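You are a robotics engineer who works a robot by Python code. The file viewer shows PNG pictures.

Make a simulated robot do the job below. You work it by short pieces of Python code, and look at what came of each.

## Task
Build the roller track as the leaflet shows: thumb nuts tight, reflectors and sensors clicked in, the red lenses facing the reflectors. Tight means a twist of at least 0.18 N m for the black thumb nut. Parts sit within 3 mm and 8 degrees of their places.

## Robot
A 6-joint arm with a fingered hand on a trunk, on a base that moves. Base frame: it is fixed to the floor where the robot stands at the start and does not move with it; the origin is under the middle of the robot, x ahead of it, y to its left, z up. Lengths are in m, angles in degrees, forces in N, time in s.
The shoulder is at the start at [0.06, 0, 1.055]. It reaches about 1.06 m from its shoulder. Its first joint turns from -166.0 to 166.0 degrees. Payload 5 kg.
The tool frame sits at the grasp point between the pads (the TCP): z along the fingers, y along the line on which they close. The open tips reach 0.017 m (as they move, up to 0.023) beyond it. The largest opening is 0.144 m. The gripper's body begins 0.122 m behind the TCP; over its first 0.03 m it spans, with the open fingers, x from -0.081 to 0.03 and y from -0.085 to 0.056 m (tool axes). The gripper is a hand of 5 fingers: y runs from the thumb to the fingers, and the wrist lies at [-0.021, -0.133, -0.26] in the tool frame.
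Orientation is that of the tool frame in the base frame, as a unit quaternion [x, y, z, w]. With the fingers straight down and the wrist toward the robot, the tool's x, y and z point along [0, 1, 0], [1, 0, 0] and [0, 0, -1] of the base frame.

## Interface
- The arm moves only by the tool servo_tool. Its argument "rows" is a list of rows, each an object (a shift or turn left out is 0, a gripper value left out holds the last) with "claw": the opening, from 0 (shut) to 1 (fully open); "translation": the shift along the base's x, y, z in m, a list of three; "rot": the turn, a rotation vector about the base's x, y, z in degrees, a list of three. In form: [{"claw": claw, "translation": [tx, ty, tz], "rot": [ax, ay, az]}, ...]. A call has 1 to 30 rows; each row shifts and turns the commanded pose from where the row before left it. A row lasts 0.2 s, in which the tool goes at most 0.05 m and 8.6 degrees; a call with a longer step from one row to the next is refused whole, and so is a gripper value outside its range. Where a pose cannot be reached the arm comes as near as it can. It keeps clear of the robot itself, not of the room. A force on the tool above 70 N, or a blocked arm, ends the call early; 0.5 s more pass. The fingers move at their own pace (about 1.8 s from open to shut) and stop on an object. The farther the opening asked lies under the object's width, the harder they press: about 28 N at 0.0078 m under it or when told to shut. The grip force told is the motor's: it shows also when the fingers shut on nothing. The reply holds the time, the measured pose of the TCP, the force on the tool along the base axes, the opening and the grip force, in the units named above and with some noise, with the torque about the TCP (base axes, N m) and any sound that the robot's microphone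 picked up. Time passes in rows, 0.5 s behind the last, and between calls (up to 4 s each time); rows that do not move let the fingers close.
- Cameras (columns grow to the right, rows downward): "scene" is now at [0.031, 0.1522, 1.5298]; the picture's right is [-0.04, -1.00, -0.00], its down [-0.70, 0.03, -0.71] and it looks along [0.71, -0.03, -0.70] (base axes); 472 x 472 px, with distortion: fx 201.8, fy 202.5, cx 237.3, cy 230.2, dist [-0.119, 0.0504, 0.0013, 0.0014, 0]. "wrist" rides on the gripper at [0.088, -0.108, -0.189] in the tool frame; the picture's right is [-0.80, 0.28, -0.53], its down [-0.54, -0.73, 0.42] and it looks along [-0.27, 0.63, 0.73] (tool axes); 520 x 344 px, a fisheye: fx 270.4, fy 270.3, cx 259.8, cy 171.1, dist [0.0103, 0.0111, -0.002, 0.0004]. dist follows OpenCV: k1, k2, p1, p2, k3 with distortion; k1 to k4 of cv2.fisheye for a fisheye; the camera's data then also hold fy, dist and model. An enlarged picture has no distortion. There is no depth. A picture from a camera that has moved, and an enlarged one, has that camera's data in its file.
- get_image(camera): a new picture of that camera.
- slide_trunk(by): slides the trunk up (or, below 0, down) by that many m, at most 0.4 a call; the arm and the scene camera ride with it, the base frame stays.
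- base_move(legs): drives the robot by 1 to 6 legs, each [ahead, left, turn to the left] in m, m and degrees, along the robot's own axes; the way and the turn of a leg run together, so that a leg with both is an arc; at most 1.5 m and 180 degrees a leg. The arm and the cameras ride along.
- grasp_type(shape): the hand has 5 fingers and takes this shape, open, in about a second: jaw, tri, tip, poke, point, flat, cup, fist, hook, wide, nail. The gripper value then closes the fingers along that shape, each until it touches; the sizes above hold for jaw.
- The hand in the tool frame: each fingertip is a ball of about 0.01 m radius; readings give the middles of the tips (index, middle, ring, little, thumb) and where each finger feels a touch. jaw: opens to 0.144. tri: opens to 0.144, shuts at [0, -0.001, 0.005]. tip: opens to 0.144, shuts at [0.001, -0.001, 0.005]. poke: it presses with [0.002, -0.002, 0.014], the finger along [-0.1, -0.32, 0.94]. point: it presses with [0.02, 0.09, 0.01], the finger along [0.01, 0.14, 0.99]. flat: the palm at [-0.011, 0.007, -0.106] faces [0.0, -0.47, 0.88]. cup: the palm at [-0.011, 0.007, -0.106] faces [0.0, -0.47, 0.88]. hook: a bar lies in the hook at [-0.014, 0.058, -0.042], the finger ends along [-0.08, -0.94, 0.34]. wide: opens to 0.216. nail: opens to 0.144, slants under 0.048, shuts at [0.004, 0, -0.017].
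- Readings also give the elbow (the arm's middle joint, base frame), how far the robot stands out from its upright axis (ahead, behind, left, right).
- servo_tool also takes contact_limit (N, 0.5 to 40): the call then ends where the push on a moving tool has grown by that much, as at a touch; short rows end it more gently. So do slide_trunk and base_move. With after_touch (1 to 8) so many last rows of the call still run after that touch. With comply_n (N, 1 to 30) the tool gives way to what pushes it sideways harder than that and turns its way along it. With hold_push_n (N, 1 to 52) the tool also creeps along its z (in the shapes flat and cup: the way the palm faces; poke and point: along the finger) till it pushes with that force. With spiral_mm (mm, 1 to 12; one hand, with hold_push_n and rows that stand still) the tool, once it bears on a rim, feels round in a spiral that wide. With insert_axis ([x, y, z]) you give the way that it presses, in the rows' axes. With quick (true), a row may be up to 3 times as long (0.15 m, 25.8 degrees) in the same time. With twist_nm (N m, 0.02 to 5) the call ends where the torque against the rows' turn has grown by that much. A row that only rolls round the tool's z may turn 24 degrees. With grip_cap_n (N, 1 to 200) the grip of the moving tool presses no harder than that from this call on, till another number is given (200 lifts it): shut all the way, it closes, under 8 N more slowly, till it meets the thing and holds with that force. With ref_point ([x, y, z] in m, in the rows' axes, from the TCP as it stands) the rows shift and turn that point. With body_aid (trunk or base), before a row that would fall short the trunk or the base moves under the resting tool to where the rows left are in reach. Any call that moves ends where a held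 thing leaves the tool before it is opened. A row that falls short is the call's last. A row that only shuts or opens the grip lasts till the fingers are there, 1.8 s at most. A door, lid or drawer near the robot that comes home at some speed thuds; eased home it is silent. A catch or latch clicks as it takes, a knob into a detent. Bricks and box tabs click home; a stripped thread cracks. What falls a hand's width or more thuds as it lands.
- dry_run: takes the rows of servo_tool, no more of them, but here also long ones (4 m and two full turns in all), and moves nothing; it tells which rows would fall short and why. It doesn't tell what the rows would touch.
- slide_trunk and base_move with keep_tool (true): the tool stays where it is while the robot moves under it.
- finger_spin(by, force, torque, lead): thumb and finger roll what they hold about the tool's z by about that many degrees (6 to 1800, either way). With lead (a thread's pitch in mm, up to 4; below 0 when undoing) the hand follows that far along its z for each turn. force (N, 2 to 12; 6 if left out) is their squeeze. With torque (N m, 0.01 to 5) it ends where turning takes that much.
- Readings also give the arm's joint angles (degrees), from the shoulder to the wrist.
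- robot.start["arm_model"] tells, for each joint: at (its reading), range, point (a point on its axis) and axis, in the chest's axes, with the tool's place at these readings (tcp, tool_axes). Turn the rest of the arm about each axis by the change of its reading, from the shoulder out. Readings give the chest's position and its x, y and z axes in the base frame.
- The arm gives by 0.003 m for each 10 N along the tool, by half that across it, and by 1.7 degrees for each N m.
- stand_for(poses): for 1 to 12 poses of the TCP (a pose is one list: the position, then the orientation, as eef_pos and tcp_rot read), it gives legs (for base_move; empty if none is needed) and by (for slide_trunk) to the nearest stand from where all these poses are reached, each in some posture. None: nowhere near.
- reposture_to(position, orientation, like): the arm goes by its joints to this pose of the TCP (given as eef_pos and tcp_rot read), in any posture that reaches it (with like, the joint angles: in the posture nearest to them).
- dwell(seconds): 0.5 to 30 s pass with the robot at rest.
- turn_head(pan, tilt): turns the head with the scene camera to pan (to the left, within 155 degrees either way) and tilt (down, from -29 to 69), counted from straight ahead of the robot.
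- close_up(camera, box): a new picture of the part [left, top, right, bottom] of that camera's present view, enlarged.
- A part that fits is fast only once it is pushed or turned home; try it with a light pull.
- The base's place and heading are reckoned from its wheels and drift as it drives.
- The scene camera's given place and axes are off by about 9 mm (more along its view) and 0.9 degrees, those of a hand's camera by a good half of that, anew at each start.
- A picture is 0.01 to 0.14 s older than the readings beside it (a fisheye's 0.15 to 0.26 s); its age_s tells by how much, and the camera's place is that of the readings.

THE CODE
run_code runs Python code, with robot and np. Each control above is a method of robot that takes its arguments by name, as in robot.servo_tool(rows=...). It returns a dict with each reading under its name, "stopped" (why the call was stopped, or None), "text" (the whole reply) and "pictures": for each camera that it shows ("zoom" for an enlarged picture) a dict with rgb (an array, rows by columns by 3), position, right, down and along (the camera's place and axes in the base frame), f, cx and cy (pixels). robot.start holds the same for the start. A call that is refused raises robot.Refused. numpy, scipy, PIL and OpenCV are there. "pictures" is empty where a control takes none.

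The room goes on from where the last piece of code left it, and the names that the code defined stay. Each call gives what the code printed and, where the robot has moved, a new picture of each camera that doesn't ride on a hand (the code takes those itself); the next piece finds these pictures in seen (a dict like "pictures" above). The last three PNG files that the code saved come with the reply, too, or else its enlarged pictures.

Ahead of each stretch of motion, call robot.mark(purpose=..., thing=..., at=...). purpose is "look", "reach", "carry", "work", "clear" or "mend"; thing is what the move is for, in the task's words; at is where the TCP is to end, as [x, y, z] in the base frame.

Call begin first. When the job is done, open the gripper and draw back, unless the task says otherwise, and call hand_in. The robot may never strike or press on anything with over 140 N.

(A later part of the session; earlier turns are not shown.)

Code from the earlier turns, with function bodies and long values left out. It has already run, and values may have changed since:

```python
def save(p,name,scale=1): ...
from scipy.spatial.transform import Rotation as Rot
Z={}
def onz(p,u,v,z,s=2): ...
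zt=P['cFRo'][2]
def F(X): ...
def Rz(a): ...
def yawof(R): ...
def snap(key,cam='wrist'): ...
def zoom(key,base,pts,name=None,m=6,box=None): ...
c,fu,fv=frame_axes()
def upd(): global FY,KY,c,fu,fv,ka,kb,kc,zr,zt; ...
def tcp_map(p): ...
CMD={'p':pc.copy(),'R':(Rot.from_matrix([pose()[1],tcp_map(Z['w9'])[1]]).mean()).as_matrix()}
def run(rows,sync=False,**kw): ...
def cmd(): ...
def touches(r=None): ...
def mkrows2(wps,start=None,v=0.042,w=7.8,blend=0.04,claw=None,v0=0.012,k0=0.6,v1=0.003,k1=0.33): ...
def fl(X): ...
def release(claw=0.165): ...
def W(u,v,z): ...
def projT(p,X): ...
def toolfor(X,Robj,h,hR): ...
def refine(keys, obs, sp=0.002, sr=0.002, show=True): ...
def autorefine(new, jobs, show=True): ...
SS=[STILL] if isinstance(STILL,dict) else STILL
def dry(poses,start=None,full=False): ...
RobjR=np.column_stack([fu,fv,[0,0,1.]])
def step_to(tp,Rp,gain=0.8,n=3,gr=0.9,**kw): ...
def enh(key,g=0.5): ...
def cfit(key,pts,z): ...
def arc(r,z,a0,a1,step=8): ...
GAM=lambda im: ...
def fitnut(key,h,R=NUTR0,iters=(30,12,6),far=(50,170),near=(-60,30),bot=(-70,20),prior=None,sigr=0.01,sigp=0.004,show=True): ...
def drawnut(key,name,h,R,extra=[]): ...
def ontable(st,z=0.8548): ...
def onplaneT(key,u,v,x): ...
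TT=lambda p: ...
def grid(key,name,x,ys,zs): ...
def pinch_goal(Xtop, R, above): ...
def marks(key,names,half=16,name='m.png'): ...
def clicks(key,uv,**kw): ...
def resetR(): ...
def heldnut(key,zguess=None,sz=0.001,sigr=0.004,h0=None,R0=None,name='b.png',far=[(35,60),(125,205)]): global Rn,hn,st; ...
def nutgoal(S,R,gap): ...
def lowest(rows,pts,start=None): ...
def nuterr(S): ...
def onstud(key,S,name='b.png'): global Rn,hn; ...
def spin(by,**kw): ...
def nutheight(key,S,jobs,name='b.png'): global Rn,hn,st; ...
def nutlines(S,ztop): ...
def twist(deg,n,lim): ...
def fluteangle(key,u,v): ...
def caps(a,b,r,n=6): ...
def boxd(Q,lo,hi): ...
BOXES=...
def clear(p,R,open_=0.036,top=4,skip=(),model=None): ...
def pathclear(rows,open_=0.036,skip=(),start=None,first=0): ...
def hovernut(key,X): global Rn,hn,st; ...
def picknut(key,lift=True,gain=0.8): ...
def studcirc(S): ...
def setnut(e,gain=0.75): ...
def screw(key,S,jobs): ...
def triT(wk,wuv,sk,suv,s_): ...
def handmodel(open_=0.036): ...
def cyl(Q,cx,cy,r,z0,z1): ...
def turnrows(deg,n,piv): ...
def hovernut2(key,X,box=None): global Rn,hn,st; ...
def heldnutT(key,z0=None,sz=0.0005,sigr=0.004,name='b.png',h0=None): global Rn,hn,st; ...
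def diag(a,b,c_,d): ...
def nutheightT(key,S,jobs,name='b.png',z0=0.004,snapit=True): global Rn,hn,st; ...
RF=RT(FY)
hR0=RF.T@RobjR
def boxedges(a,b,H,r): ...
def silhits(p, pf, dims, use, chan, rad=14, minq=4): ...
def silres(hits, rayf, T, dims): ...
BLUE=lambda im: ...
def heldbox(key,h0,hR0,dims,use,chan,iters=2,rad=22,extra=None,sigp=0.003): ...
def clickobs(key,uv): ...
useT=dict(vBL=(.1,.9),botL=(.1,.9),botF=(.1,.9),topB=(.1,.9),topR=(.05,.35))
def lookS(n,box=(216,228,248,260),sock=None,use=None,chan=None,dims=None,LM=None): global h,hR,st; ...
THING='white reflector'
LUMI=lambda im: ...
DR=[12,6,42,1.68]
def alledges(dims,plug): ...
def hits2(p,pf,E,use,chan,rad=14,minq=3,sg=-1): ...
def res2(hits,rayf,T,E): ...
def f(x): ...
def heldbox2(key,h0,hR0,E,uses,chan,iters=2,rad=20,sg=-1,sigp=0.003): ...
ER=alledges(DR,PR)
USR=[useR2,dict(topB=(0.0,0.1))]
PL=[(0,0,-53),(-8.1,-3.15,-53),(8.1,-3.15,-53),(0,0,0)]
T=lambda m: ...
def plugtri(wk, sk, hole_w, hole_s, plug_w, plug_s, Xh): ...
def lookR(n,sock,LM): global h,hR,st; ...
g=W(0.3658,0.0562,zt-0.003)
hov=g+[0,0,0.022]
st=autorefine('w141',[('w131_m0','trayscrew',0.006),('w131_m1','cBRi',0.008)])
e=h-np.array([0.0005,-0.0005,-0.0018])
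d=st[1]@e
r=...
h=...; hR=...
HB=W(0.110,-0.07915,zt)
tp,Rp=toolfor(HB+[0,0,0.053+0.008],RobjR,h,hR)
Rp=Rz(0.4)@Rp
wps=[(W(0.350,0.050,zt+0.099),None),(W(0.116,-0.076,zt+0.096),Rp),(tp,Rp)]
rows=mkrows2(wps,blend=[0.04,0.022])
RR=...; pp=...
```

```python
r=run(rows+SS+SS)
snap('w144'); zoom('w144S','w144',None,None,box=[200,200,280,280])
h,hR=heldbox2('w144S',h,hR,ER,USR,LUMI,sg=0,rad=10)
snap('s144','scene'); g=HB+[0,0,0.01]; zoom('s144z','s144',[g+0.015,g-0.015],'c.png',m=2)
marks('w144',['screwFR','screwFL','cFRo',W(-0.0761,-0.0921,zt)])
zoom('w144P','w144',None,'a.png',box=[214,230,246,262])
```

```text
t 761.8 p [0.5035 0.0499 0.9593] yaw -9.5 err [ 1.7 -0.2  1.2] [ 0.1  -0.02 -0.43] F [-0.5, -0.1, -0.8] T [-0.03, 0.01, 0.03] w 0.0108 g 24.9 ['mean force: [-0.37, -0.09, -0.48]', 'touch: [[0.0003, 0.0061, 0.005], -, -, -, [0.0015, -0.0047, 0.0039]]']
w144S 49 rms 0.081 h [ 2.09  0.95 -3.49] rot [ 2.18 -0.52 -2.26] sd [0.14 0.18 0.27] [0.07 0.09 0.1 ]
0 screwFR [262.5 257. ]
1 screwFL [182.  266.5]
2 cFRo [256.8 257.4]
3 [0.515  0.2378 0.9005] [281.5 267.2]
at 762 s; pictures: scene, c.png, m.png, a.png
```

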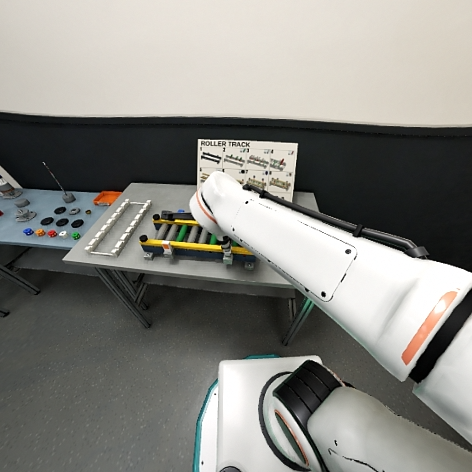

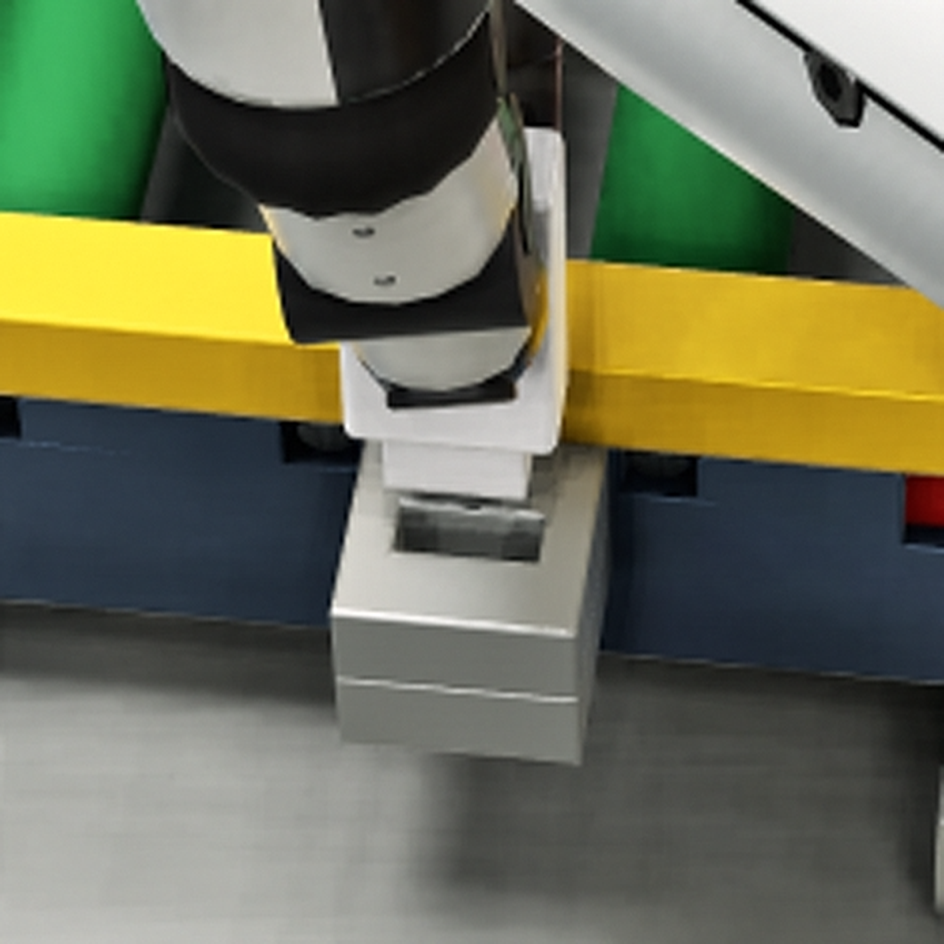

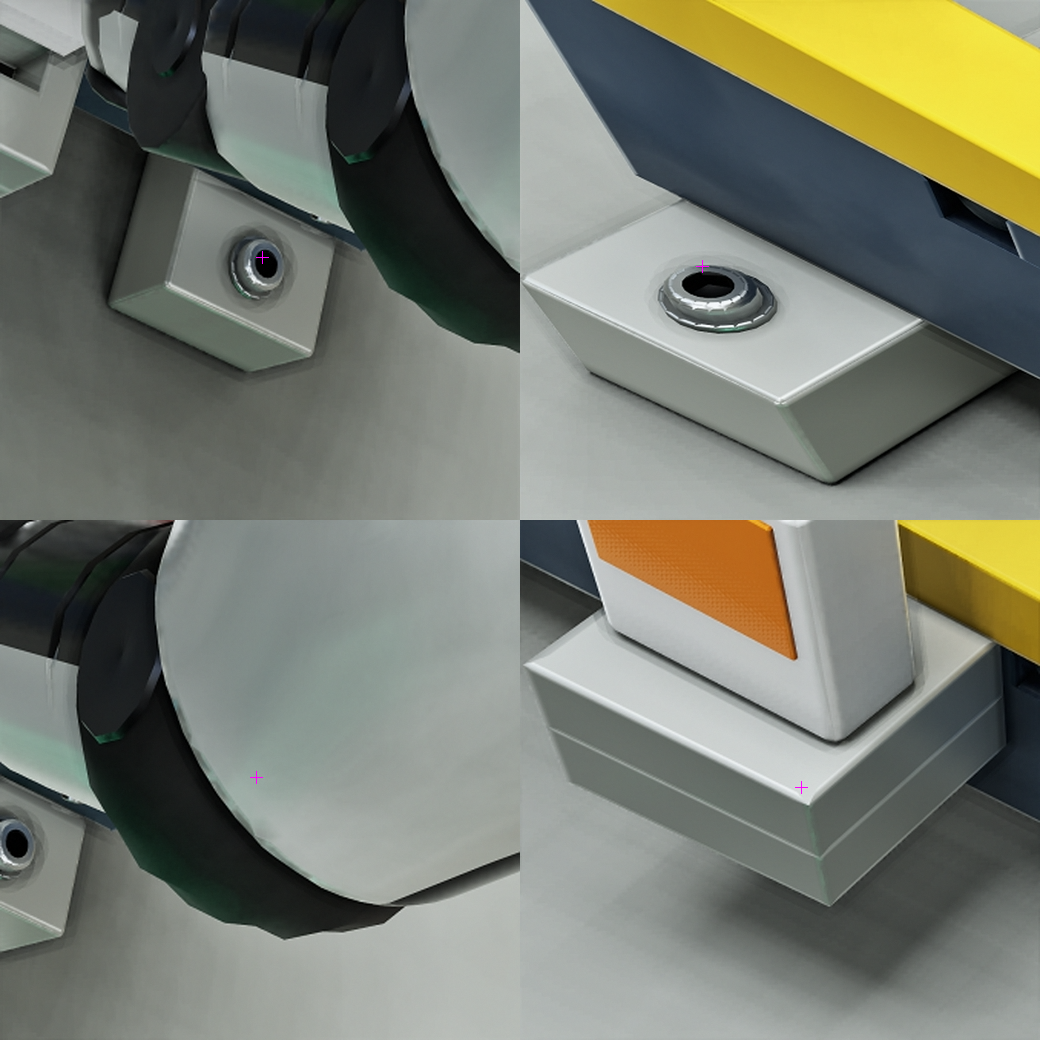

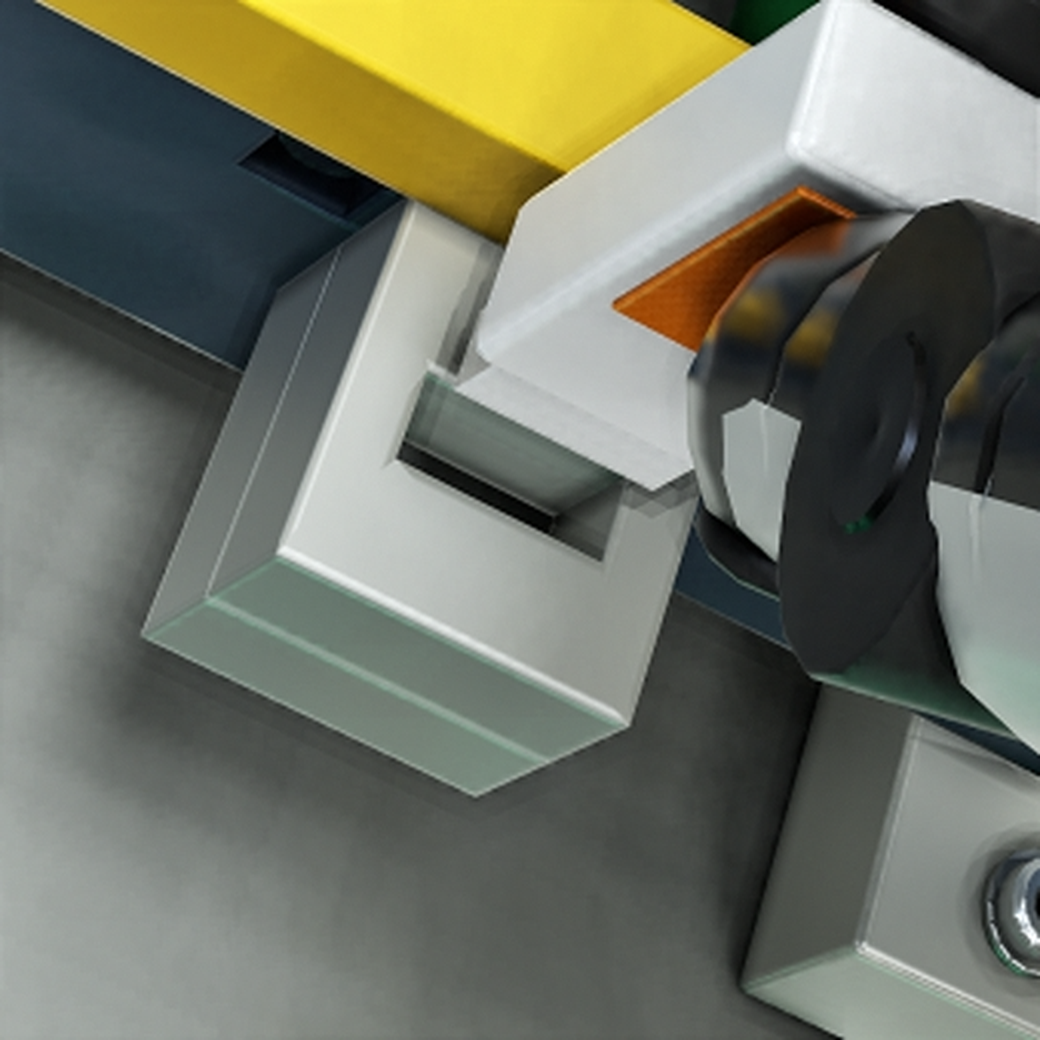

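```python
ob=clickobs('w144',[(266,263),(708,285),None,(810,802)])
XhR=[W(0.1016,-0.08256,zt),W(0.1184,-0.08256,zt)]
ob+=[('w144P',XhR[0],396,457),('w144P',XhR[1],601,562)]
refine('w144',ob); st=tcp_map(Z['w144']); print(F(st[0]))
p=Z['w144P']
for q in [(396,457),(601,562),(429,371),(279,554),(629,724)]: print(q,F(onz(p,*q,zt)))
for m in PL: print(m,F(st[0]+st[1]@(h+hR@(np.array(m)/1000))))
print(projT(p,h+np.array([(-8,-3.05,-52.9),(8,-3.05,-52.9)])/1000@hR.T))
X=plugtri('w144P','s144z',[(396,457),(601,562)],[(392,550),(540,562)],[(455,388),(653,490)],[(384,488),(526,499)],XhR)
```

```text
adj [ 0.09 -0.21 -0.11] [-0.2  0.9  0.8] res [-2.  -0.2  1.8 -2.6 -2.4  3.   0.8 -0.   2.  -0.9]
[110.7259 -78.8206  58.9906]
(396, 457) [101.5464 -82.5881   0.    ]
(601, 562) [118.2751 -82.6887   0.    ]
(429, 371) [101.6745 -75.8978   0.    ]
(279, 554) [ 96.1682 -92.302    0.    ]
(629, 724) [123.8584 -92.1716   0.    ]
(0, 0, -53) [108.5356 -77.7749   9.5448]
(-8.1, -3.15, -53) [100.4578 -80.9812   9.5604]
(8.1, -3.15, -53) [116.6573 -80.8684   9.5089]
(0, 0, 0) [108.7054 -77.9442  62.5443]
[[453.3182 389.0082]
 [653.5774 490.3707]]
[100.8  -80.6    8.91] 0.28
[116.89 -80.37   8.68] 0.14
offsets [-1.4  0.5] [-0.   3.2] centre [108.84 -77.44   8.79]
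at 762 s; pictures: none, as the robot has not moved
```

```python
d=0.8*(0.0013*fu-0.0016*fv)+np.array([0,0,-0.0061])
r=run([{'translation':fl(d*a),'rot':[0,0,-0.3*a]} for a in (.45,.35,.2)]+SS+SS)
LMF=[('w144_m0','screwFR',0.008),('w144_m1','screwFL',0.010),('w144_m3',W(-0.0761,-0.0921,zt),0.008),('w144P',W(0.0962,-0.0922,zt),0.005)]
lookR(145,HB,LMF)
```

```text
t 762.9 p [0.5003 0.0475 0.9533] yaw -10.0 err [-0.  -1.7  1.3] [ 0.2   0.06 -0.62] F [-1.0, -1.1, -0.1] T [0.0, -0.01, 0.0] w 0.0108 g 24.6 ['mean force: [-0.15, -0.43, -0.15]', 'touch: [[0.0005, 0.0068, 0.0048], -, -, -, [0.0008, -0.0047, 0.0032]]']
w145S 49 rms 0.018 h [ 2.    1.05 -3.34] rot [ 2.23 -0.43 -2.29] sd [0.13 0.16 0.24] [0.07 0.08 0.1 ]
adj [ 0.04 -0.07 -0.01] [ 0.2 -2.   0.7] res [-0.3 -1.   0.2 -0.5 -0.3  0.3  0.3  1. ]
(0, 0, -53) [110.8792 -79.2792   3.9868]
(-8.1, -3.15, -53) [102.7765 -82.4221   4.0247]
(8.1, -3.15, -53) [118.9764 -82.4363   3.9506]
(0, 0, 0) [111.1216 -79.2648  56.9862]
plug px [[452.9 388.9]
 [652.9 490.1]]
scene px [[402.9 522.9]
 [542.7 535.7]]
at 763 s; pictures: scene, a.png, c.png
```

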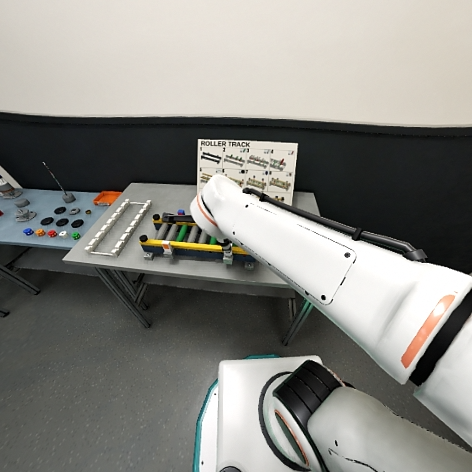

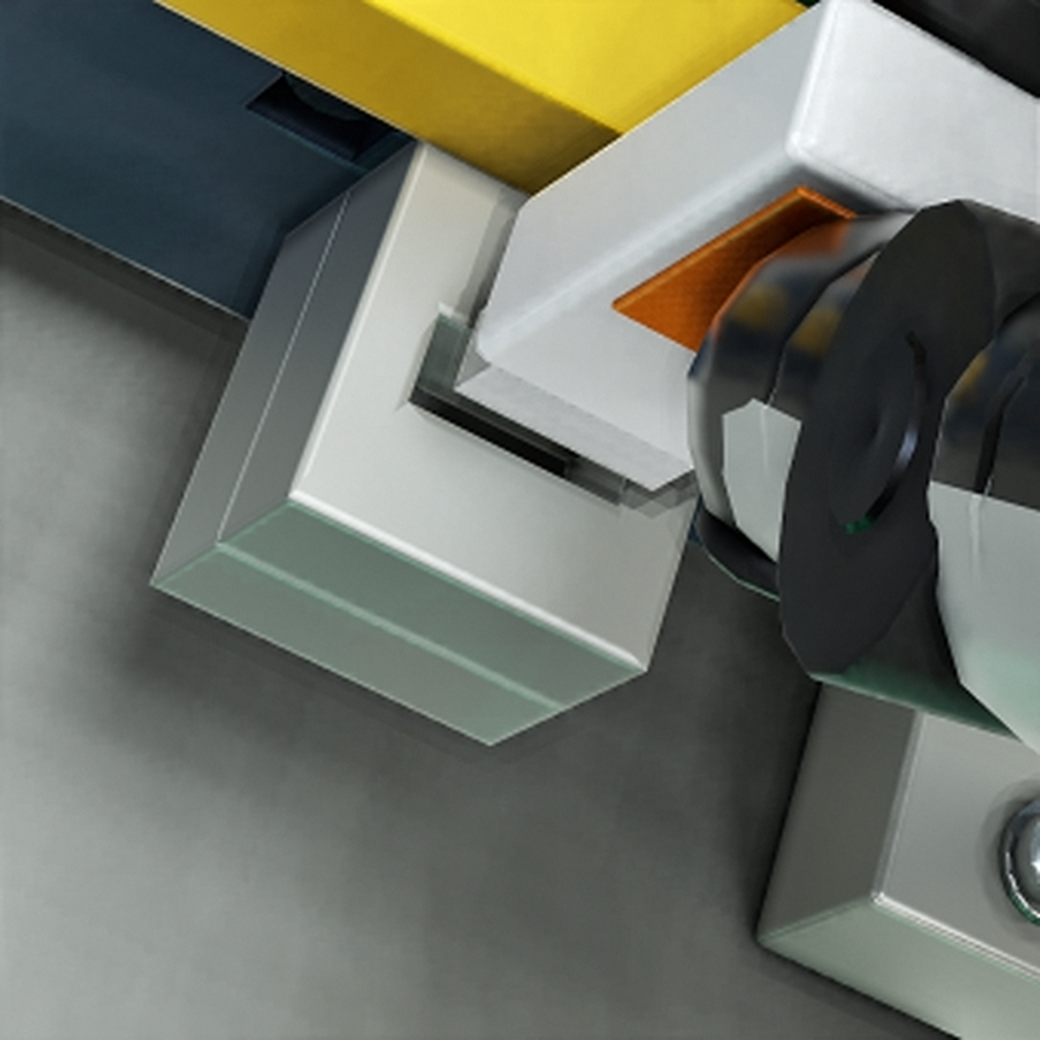

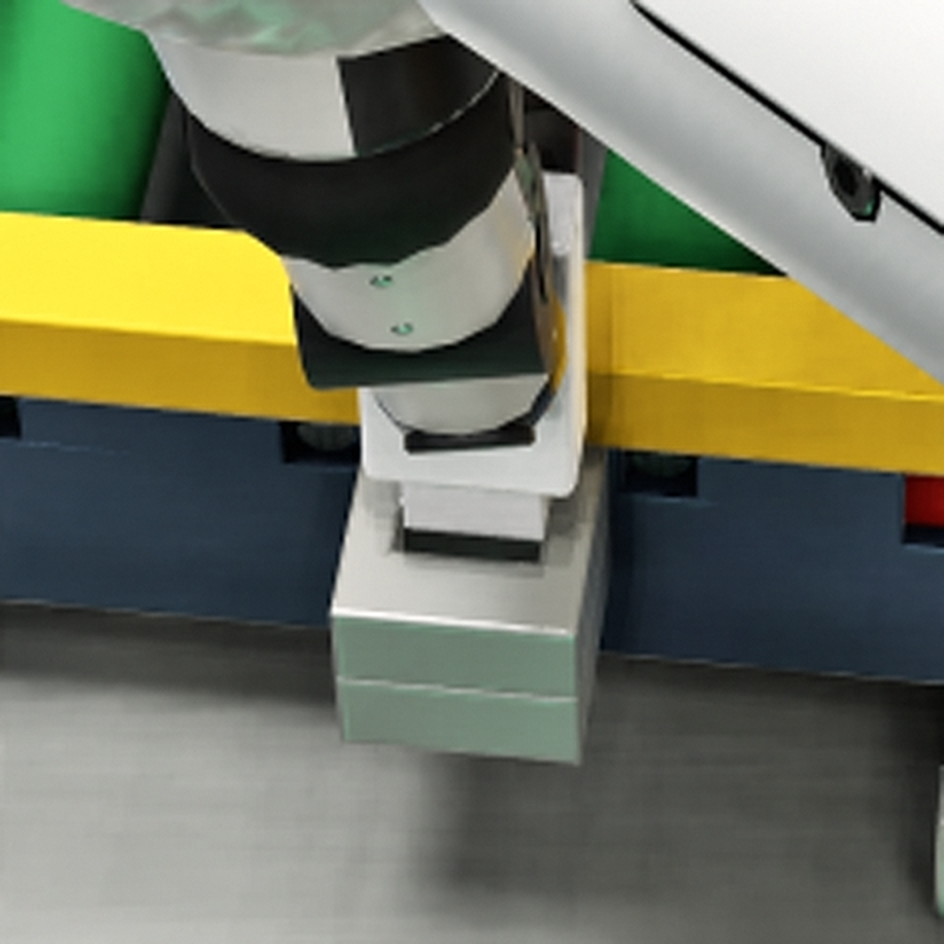

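```python
d=-0.0005*fu+np.array([0,0,-0.0018])
r=run([{'translation':fl(d*a)} for a in (.6,.4)]+SS+SS)
lookR(146,HB,LMF)
```

```text
t 763.8 p [0.4999 0.0495 0.9525] yaw -10.0 err [-0.5 -0.2  2.3] [ 0.2   0.06 -0.62] F [0.2, -0.8, -0.2] T [0.01, 0.02, 0.0] w 0.0108 g 25.1 ['mean force: [-0.1, 0.27, -0.3]', 'touch: [[0.001, 0.0066, 0.0053], -, -, -, [0.0017, -0.0053, 0.0044]]']
w146S 49 rms 0.054 h [ 2.14  0.89 -3.58] rot [ 2.12 -0.58 -2.25] sd [0.14 0.17 0.26] [0.07 0.09 0.1 ]
out screwFL
adj [ 0.1  -0.03 -0.02] [0.1 1.1 0.5] res [-0.4 -0.6  0.1 -0.6  0.3  0.9]
(0, 0, -53) [109.6701 -80.4407   1.9107]
(-8.1, -3.15, -53) [101.5646 -83.5766   1.9146]
(8.1, -3.15, -53) [117.7646 -83.6049   1.8957]
(0, 0, 0) [109.7318 -80.5351  54.9106]
plug px [[453.8 388.7]
 [654.2 490.1]]
scene px [[391.5 541.6]
 [531.2 554.2]]
at 764 s; pictures: scene, a.png, c.png
```

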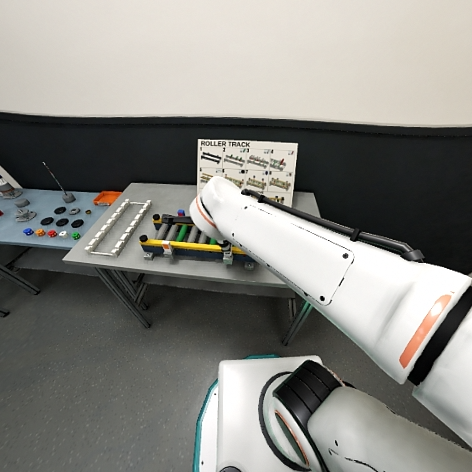

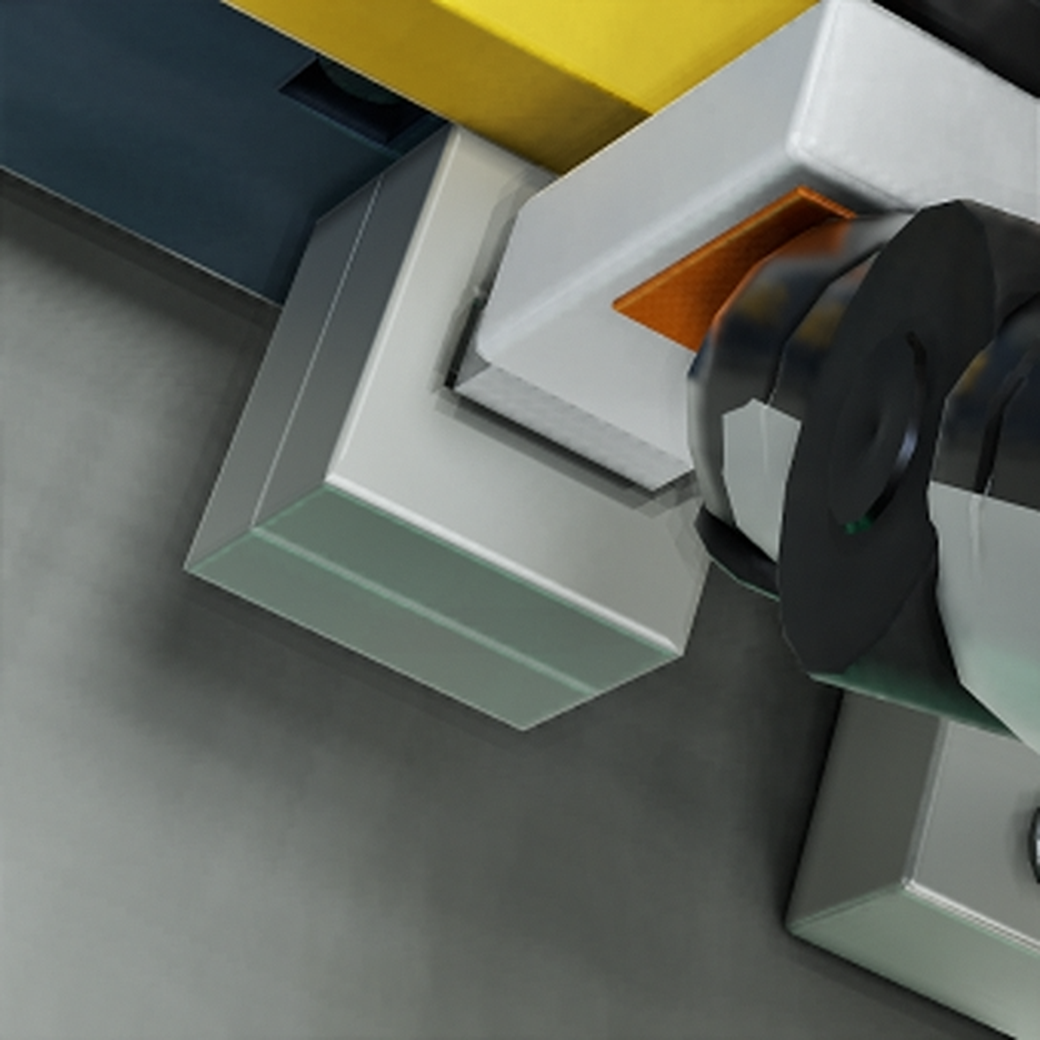

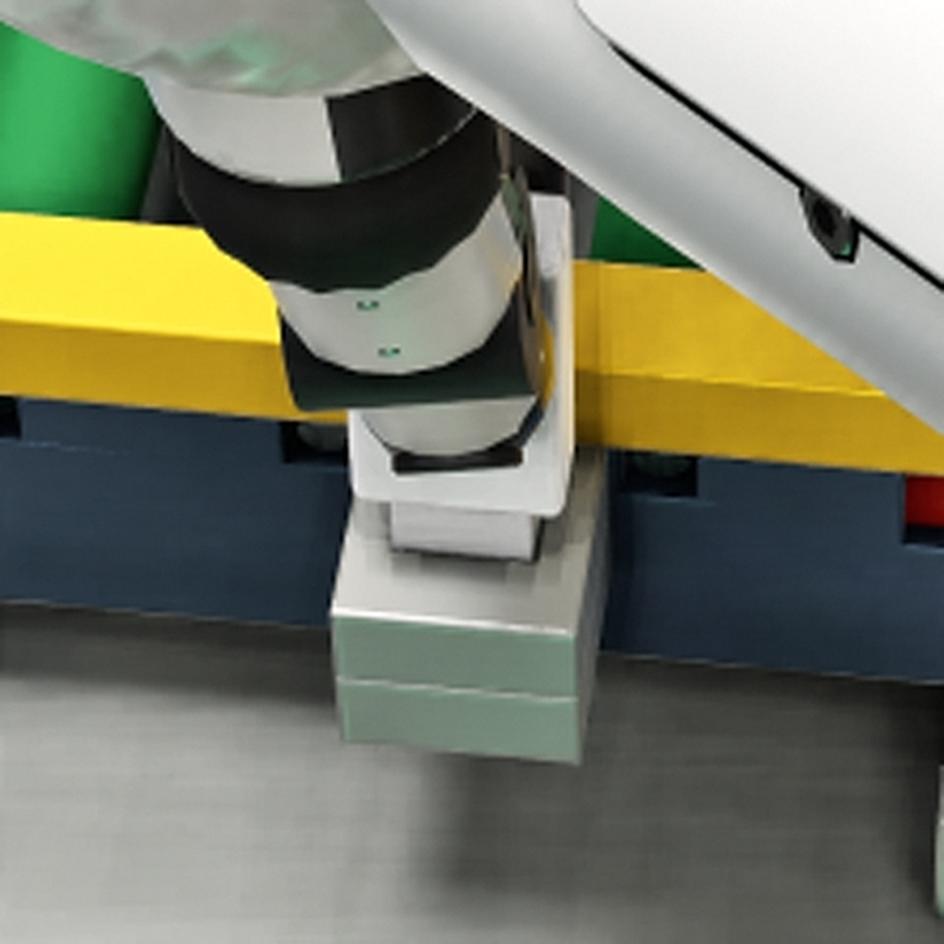

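```python
d=-0.0002*fu+0.0006*fv
rows=[{'translation':fl(d+[0,0,-0.0002])},{'translation':[0,0,-0.0005]},{'translation':[0,0,-0.0007]}]+[{'translation':[0,0,-0.001]}]*5
r=run(rows+SS+SS,contact_limit=3)
print(r['stopped'])
lookR(147,HB,LMF)
```

```text
t 766.0 p [0.5007 0.0486 0.9433] yaw -10.0 err [-0.3 -1.2 -0.5] [ 0.04  0.07 -0.62] F [0.2, 0.3, -0.7] T [-0.01, 0.0, 0.01] w 0.0108 g 25.0 ['mean force: [-0.38, 0.12, -0.58]', 'touch: [[0.0006, 0.0065, 0.0047], -, -, -, [0.0007, -0.0054, 0.0034]]']
None
w147S 46 rms 0.121 h [ 1.85  1.2  -3.03] rot [ 1.42 -0.4  -2.39] sd [0.16 0.19 0.29] [0.08 0.13 0.12]
lost screwFR (array([507.8107, 486.7206]), np.float32(0.65778023))
out screwFL
adj [-0.01 -0.   -0.03] [ 0.2 -1.4 -0.6] res [ 0.1 -0.1 -0.1  0.1]
(0, 0, -53) [110.4402 -78.9606  -5.5654]
(-8.1, -3.15, -53) [102.3438 -82.1199  -5.5758]
(8.1, -3.15, -53) [118.5436 -82.1008  -5.6389]
(0, 0, 0) [110.6473 -79.6655  47.4295]
plug px [[456.7 379.4]
 [656.1 480.2]]
scene px [[402.9 573.3]
 [541.3 585.7]]
at 766 s; pictures: scene, a.png, c.png
```

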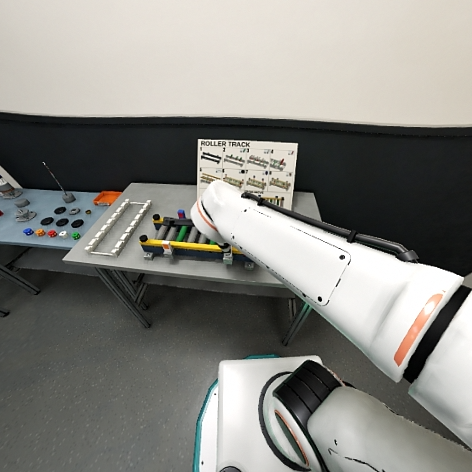

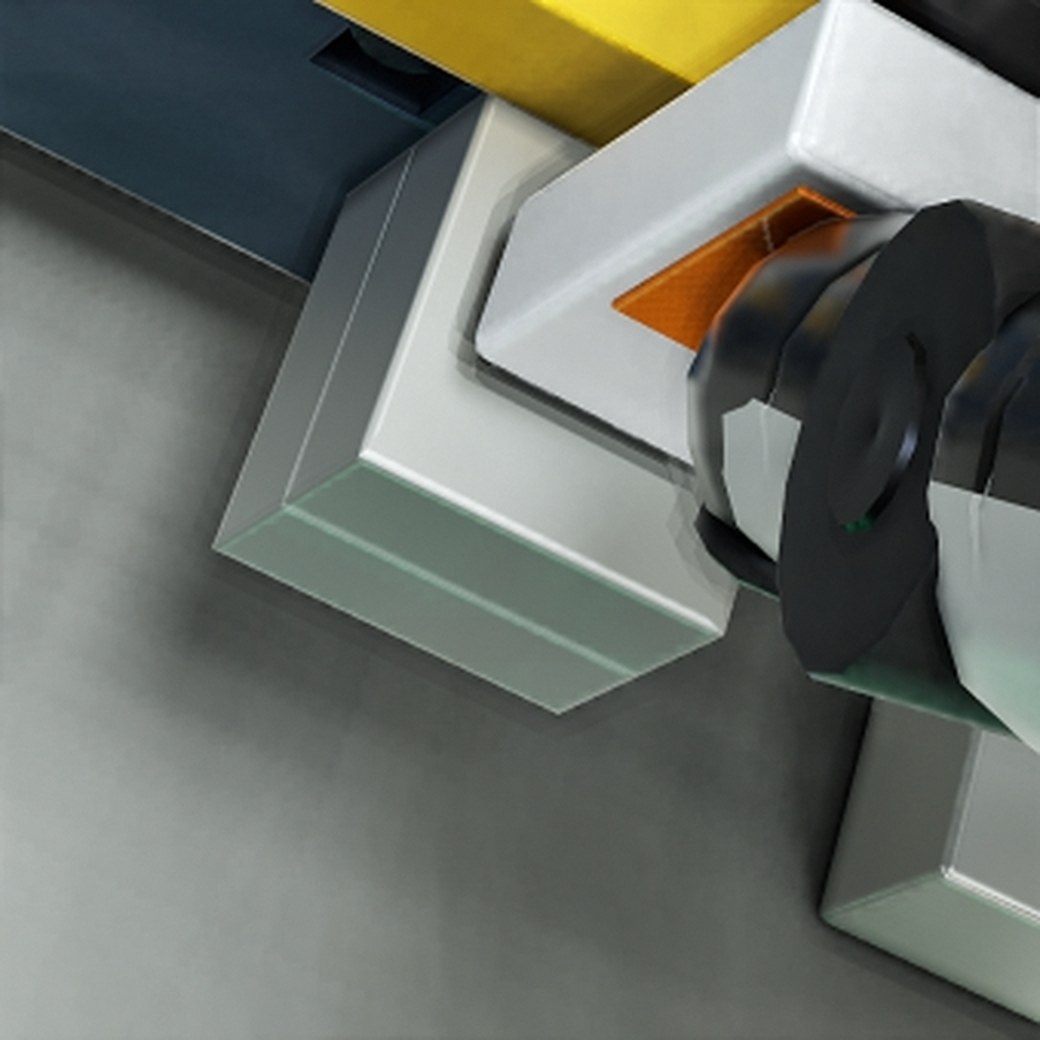

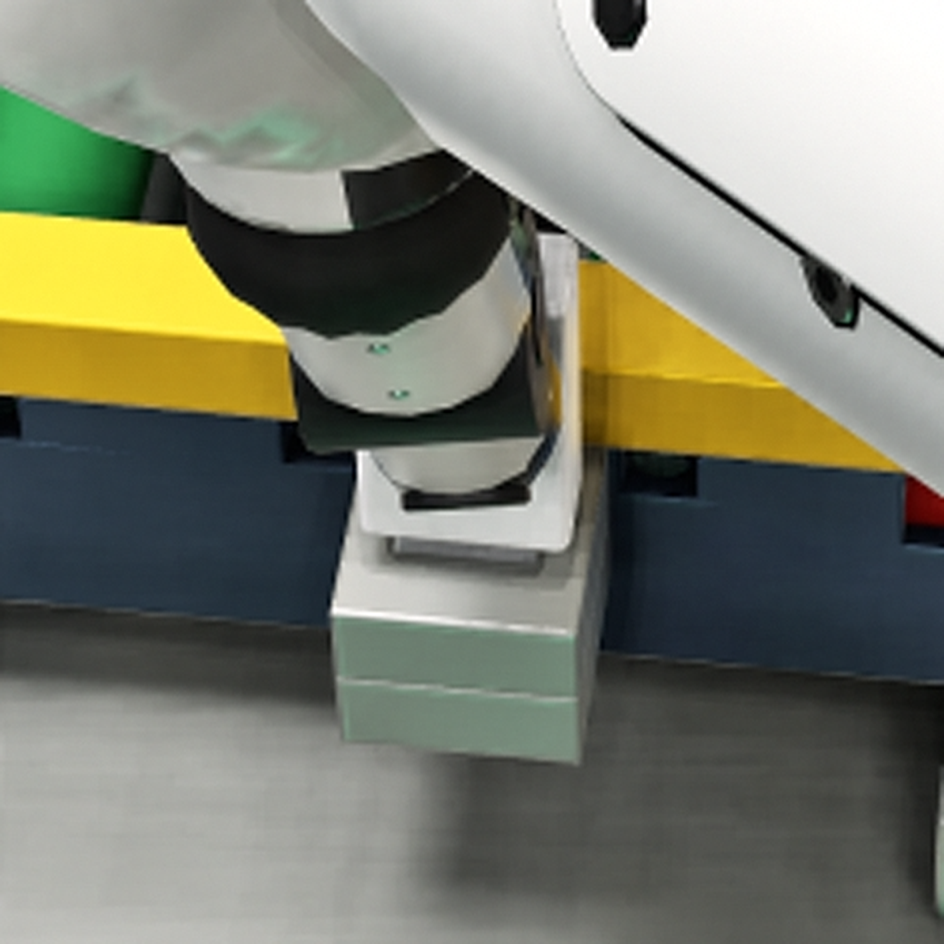

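```python
robot.mark(purpose='work',thing=THING,at=fl(CMD['p']-[0,0,0.0055]))
rows=[{'translation':[0,0,-0.0015]}]*2+[{'translation':[0,0,-0.001]}]*9
r=run(rows+SS,contact_limit=16)
print(r['stopped'])
snap('s148','scene'); g=HB+[0,0,0.01]; zoom('s148z','s148',[g+0.015,g-0.015],'c.png',m=2)
```

```text
t 768.6 p [0.4997 0.049  0.9387] yaw -9.9 err [-1.3 -0.8  6.9] [ 0.25 -0.36 -0.54] F [-2.2, -1.7, 13.1] T [-0.02, -0.02, 0.0] w 0.0112 g 25.4 ['touch: [[0.001, 0.0065, 0.0048], -, -, -, [0.0009, -0.0047, 0.0034]]', 'heard: snap']
None
at 769 s; pictures: scene, c.png
```

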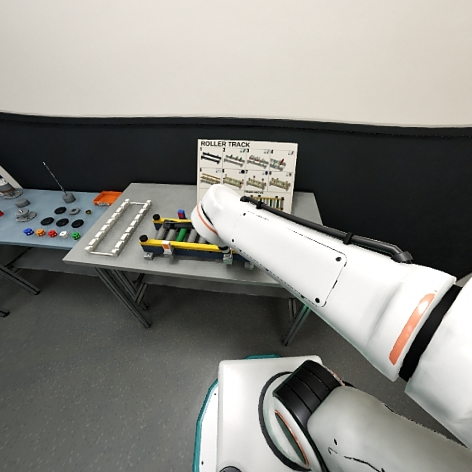

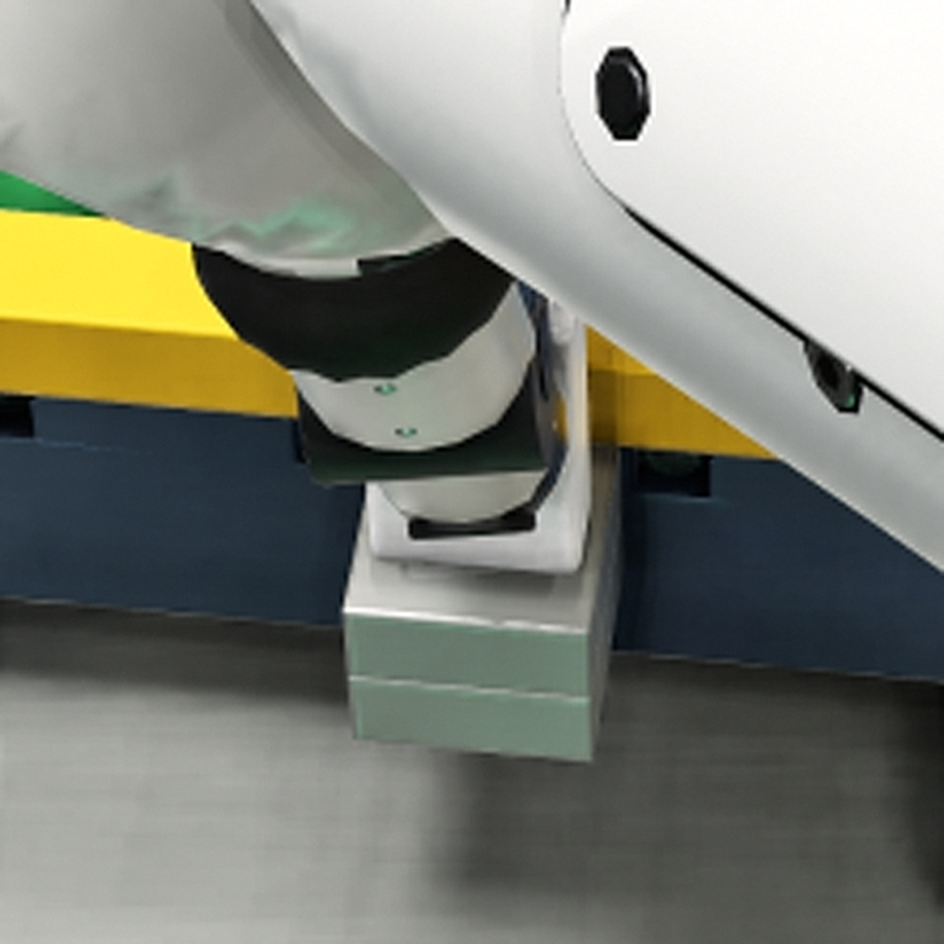

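```python
rows=[{'translation':[0,0,z]} for z in (0.003,0.003,0.002,0.0012,0.0006)]
r=run(rows+SS+SS)
```

```text
t 770.1 p [0.5004 0.0499 0.9398] yaw -9.9 err [-0.6  0.1 -1.8] [-0.04  0.16 -0.55] F [-0.1, -0.2, -7.1] T [-0.01, -0.01, 0.03] w 0.0107 g 24.9 ['mean force: [0.22, -0.69, -6.6]', 'touch: [[0.0026, 0.0072, 0.0055], -, -, -, [0.0013, -0.0049, 0.0046]]']
at 770 s; pictures: scene
```

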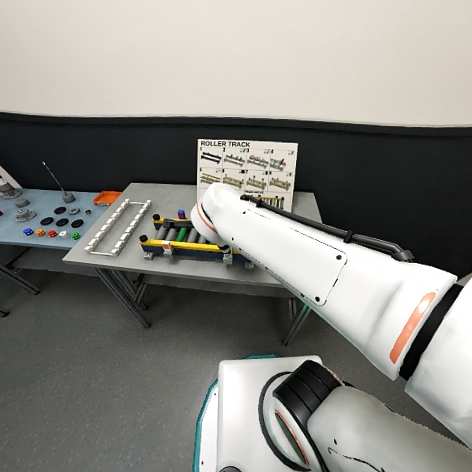

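```python
BOXES['refR']=((98,-85,0),(122,-73,42))
end=W(0.320,0.030,zt+0.170)
robot.mark(purpose='clear',thing=THING,at=fl(end))
r=run([{'claw':0.17},{'claw':0.17}])
wps=[(CMD['p']+[0,0,0.075],None),(end,RF)]
rows=mkrows2(wps,blend=0.035)
rows[3]['claw']=1.0
print(len(rows),pathclear(rows,open_=0.024,first=2),robot.dry_run(rows=rows)['text'].split('\n')[0])
r=run(rows+SS+SS)
snap('w150'); save(Z['w150'],'b.png',2)
snap('s150','scene'); zoom('s150a','s150',[W(-0.21,-0.11,zt-0.06),W(0.21,-0.11,zt-0.06),W(-0.21,0.1,zt+0.05),W(0.21,0.1,zt+0.05)],'c.png',m=2)
```

```text
t 772.6 p [0.5007 0.0495 0.9394] yaw -9.9 err [-0.3 -0.3 -2.2] [ 0.04  0.07 -0.55] F [0.2, 0.4, 0.5] T [-0.01, 0.0, 0.01] w 0.0284 g 0.0 ['mean force: [-0.27, 0.17, -0.8]']
14 (81.2, 'refR', 2) every row is in reach
t 776.0 p [ 0.583  -0.1707  1.072 ] yaw -8.2 err [0.  0.4 1.5] [ 0.26  0.23 -0.49] F [-0.4, -0.7, -0.5] T [0.0, 0.01, 0.01] w 0.1383 g 0.1 ['mean force: [0.28, -0.09, 0.32]']
at 776 s; pictures: scene, b.png, c.png
```

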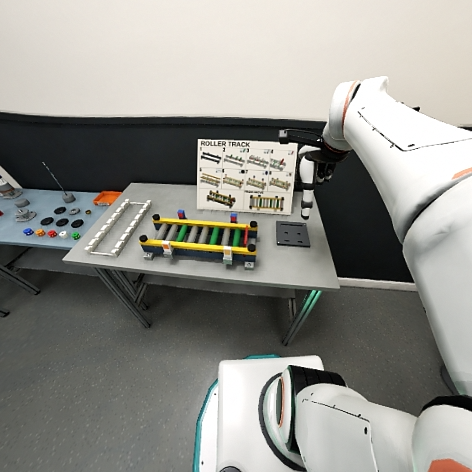

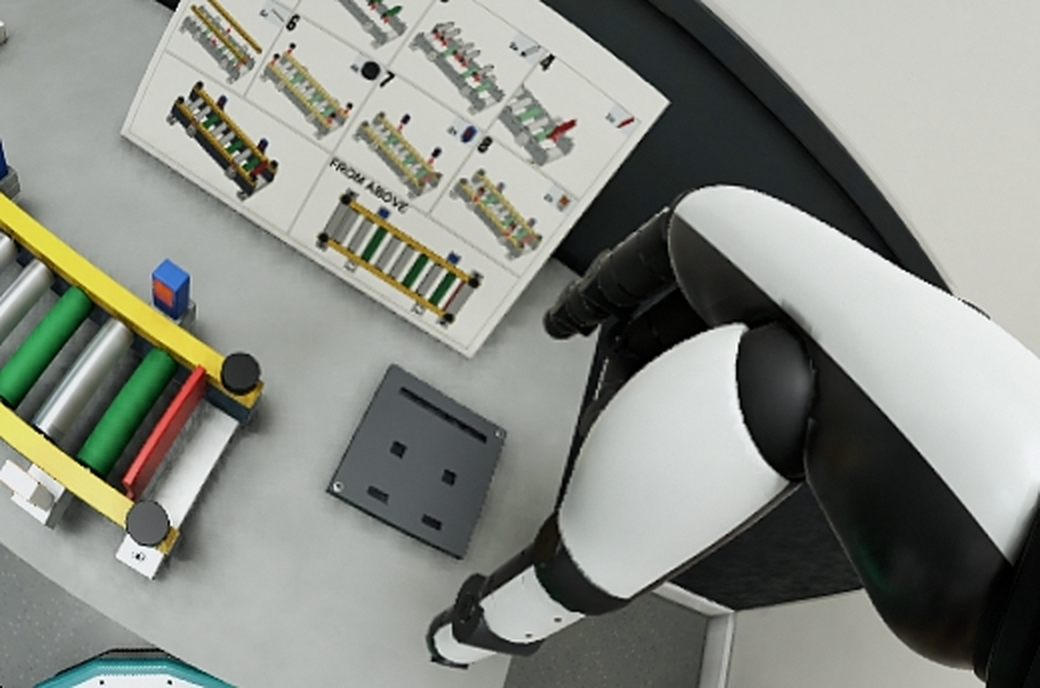

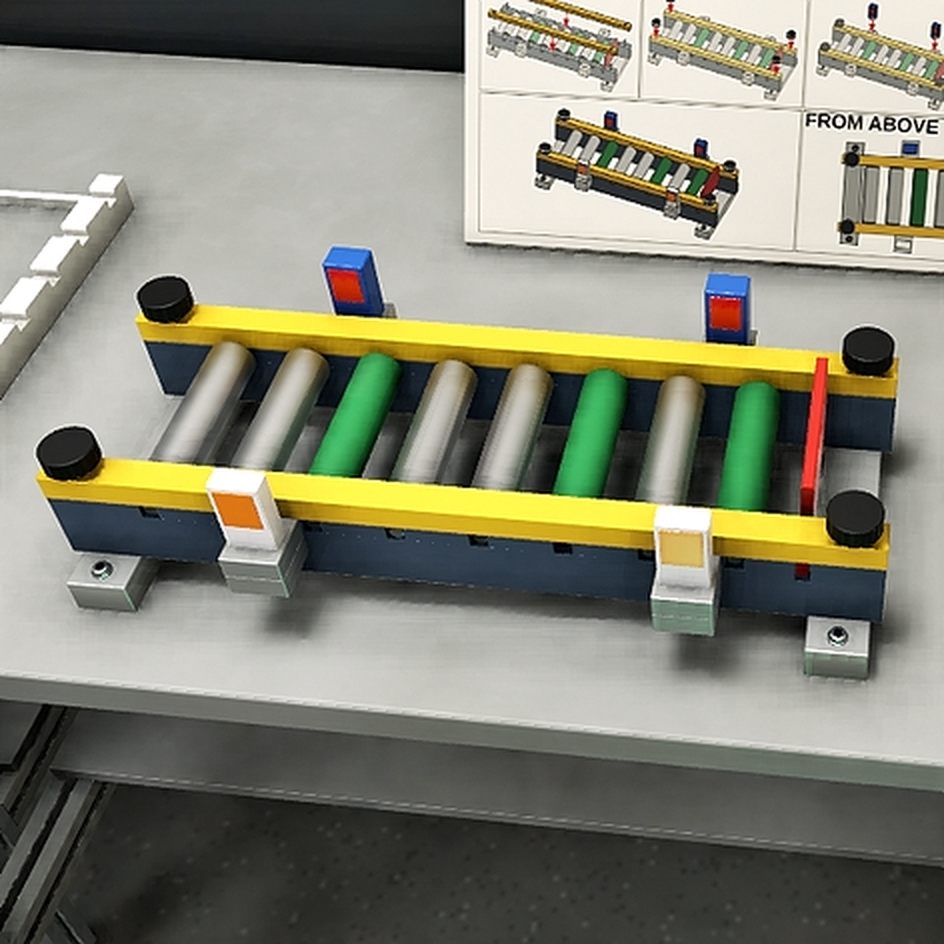

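```python
zoom('s150b','s150',None,'a.png',box=[245,186,293,220])
zoom('s150c','s150',None,'b.png',box=[200,184,244,216])
zoom('w150r','w150',None,'c.png',box=[0,215,50,275])
```

```text
at 776 s; pictures: a.png, b.png, c.png
```

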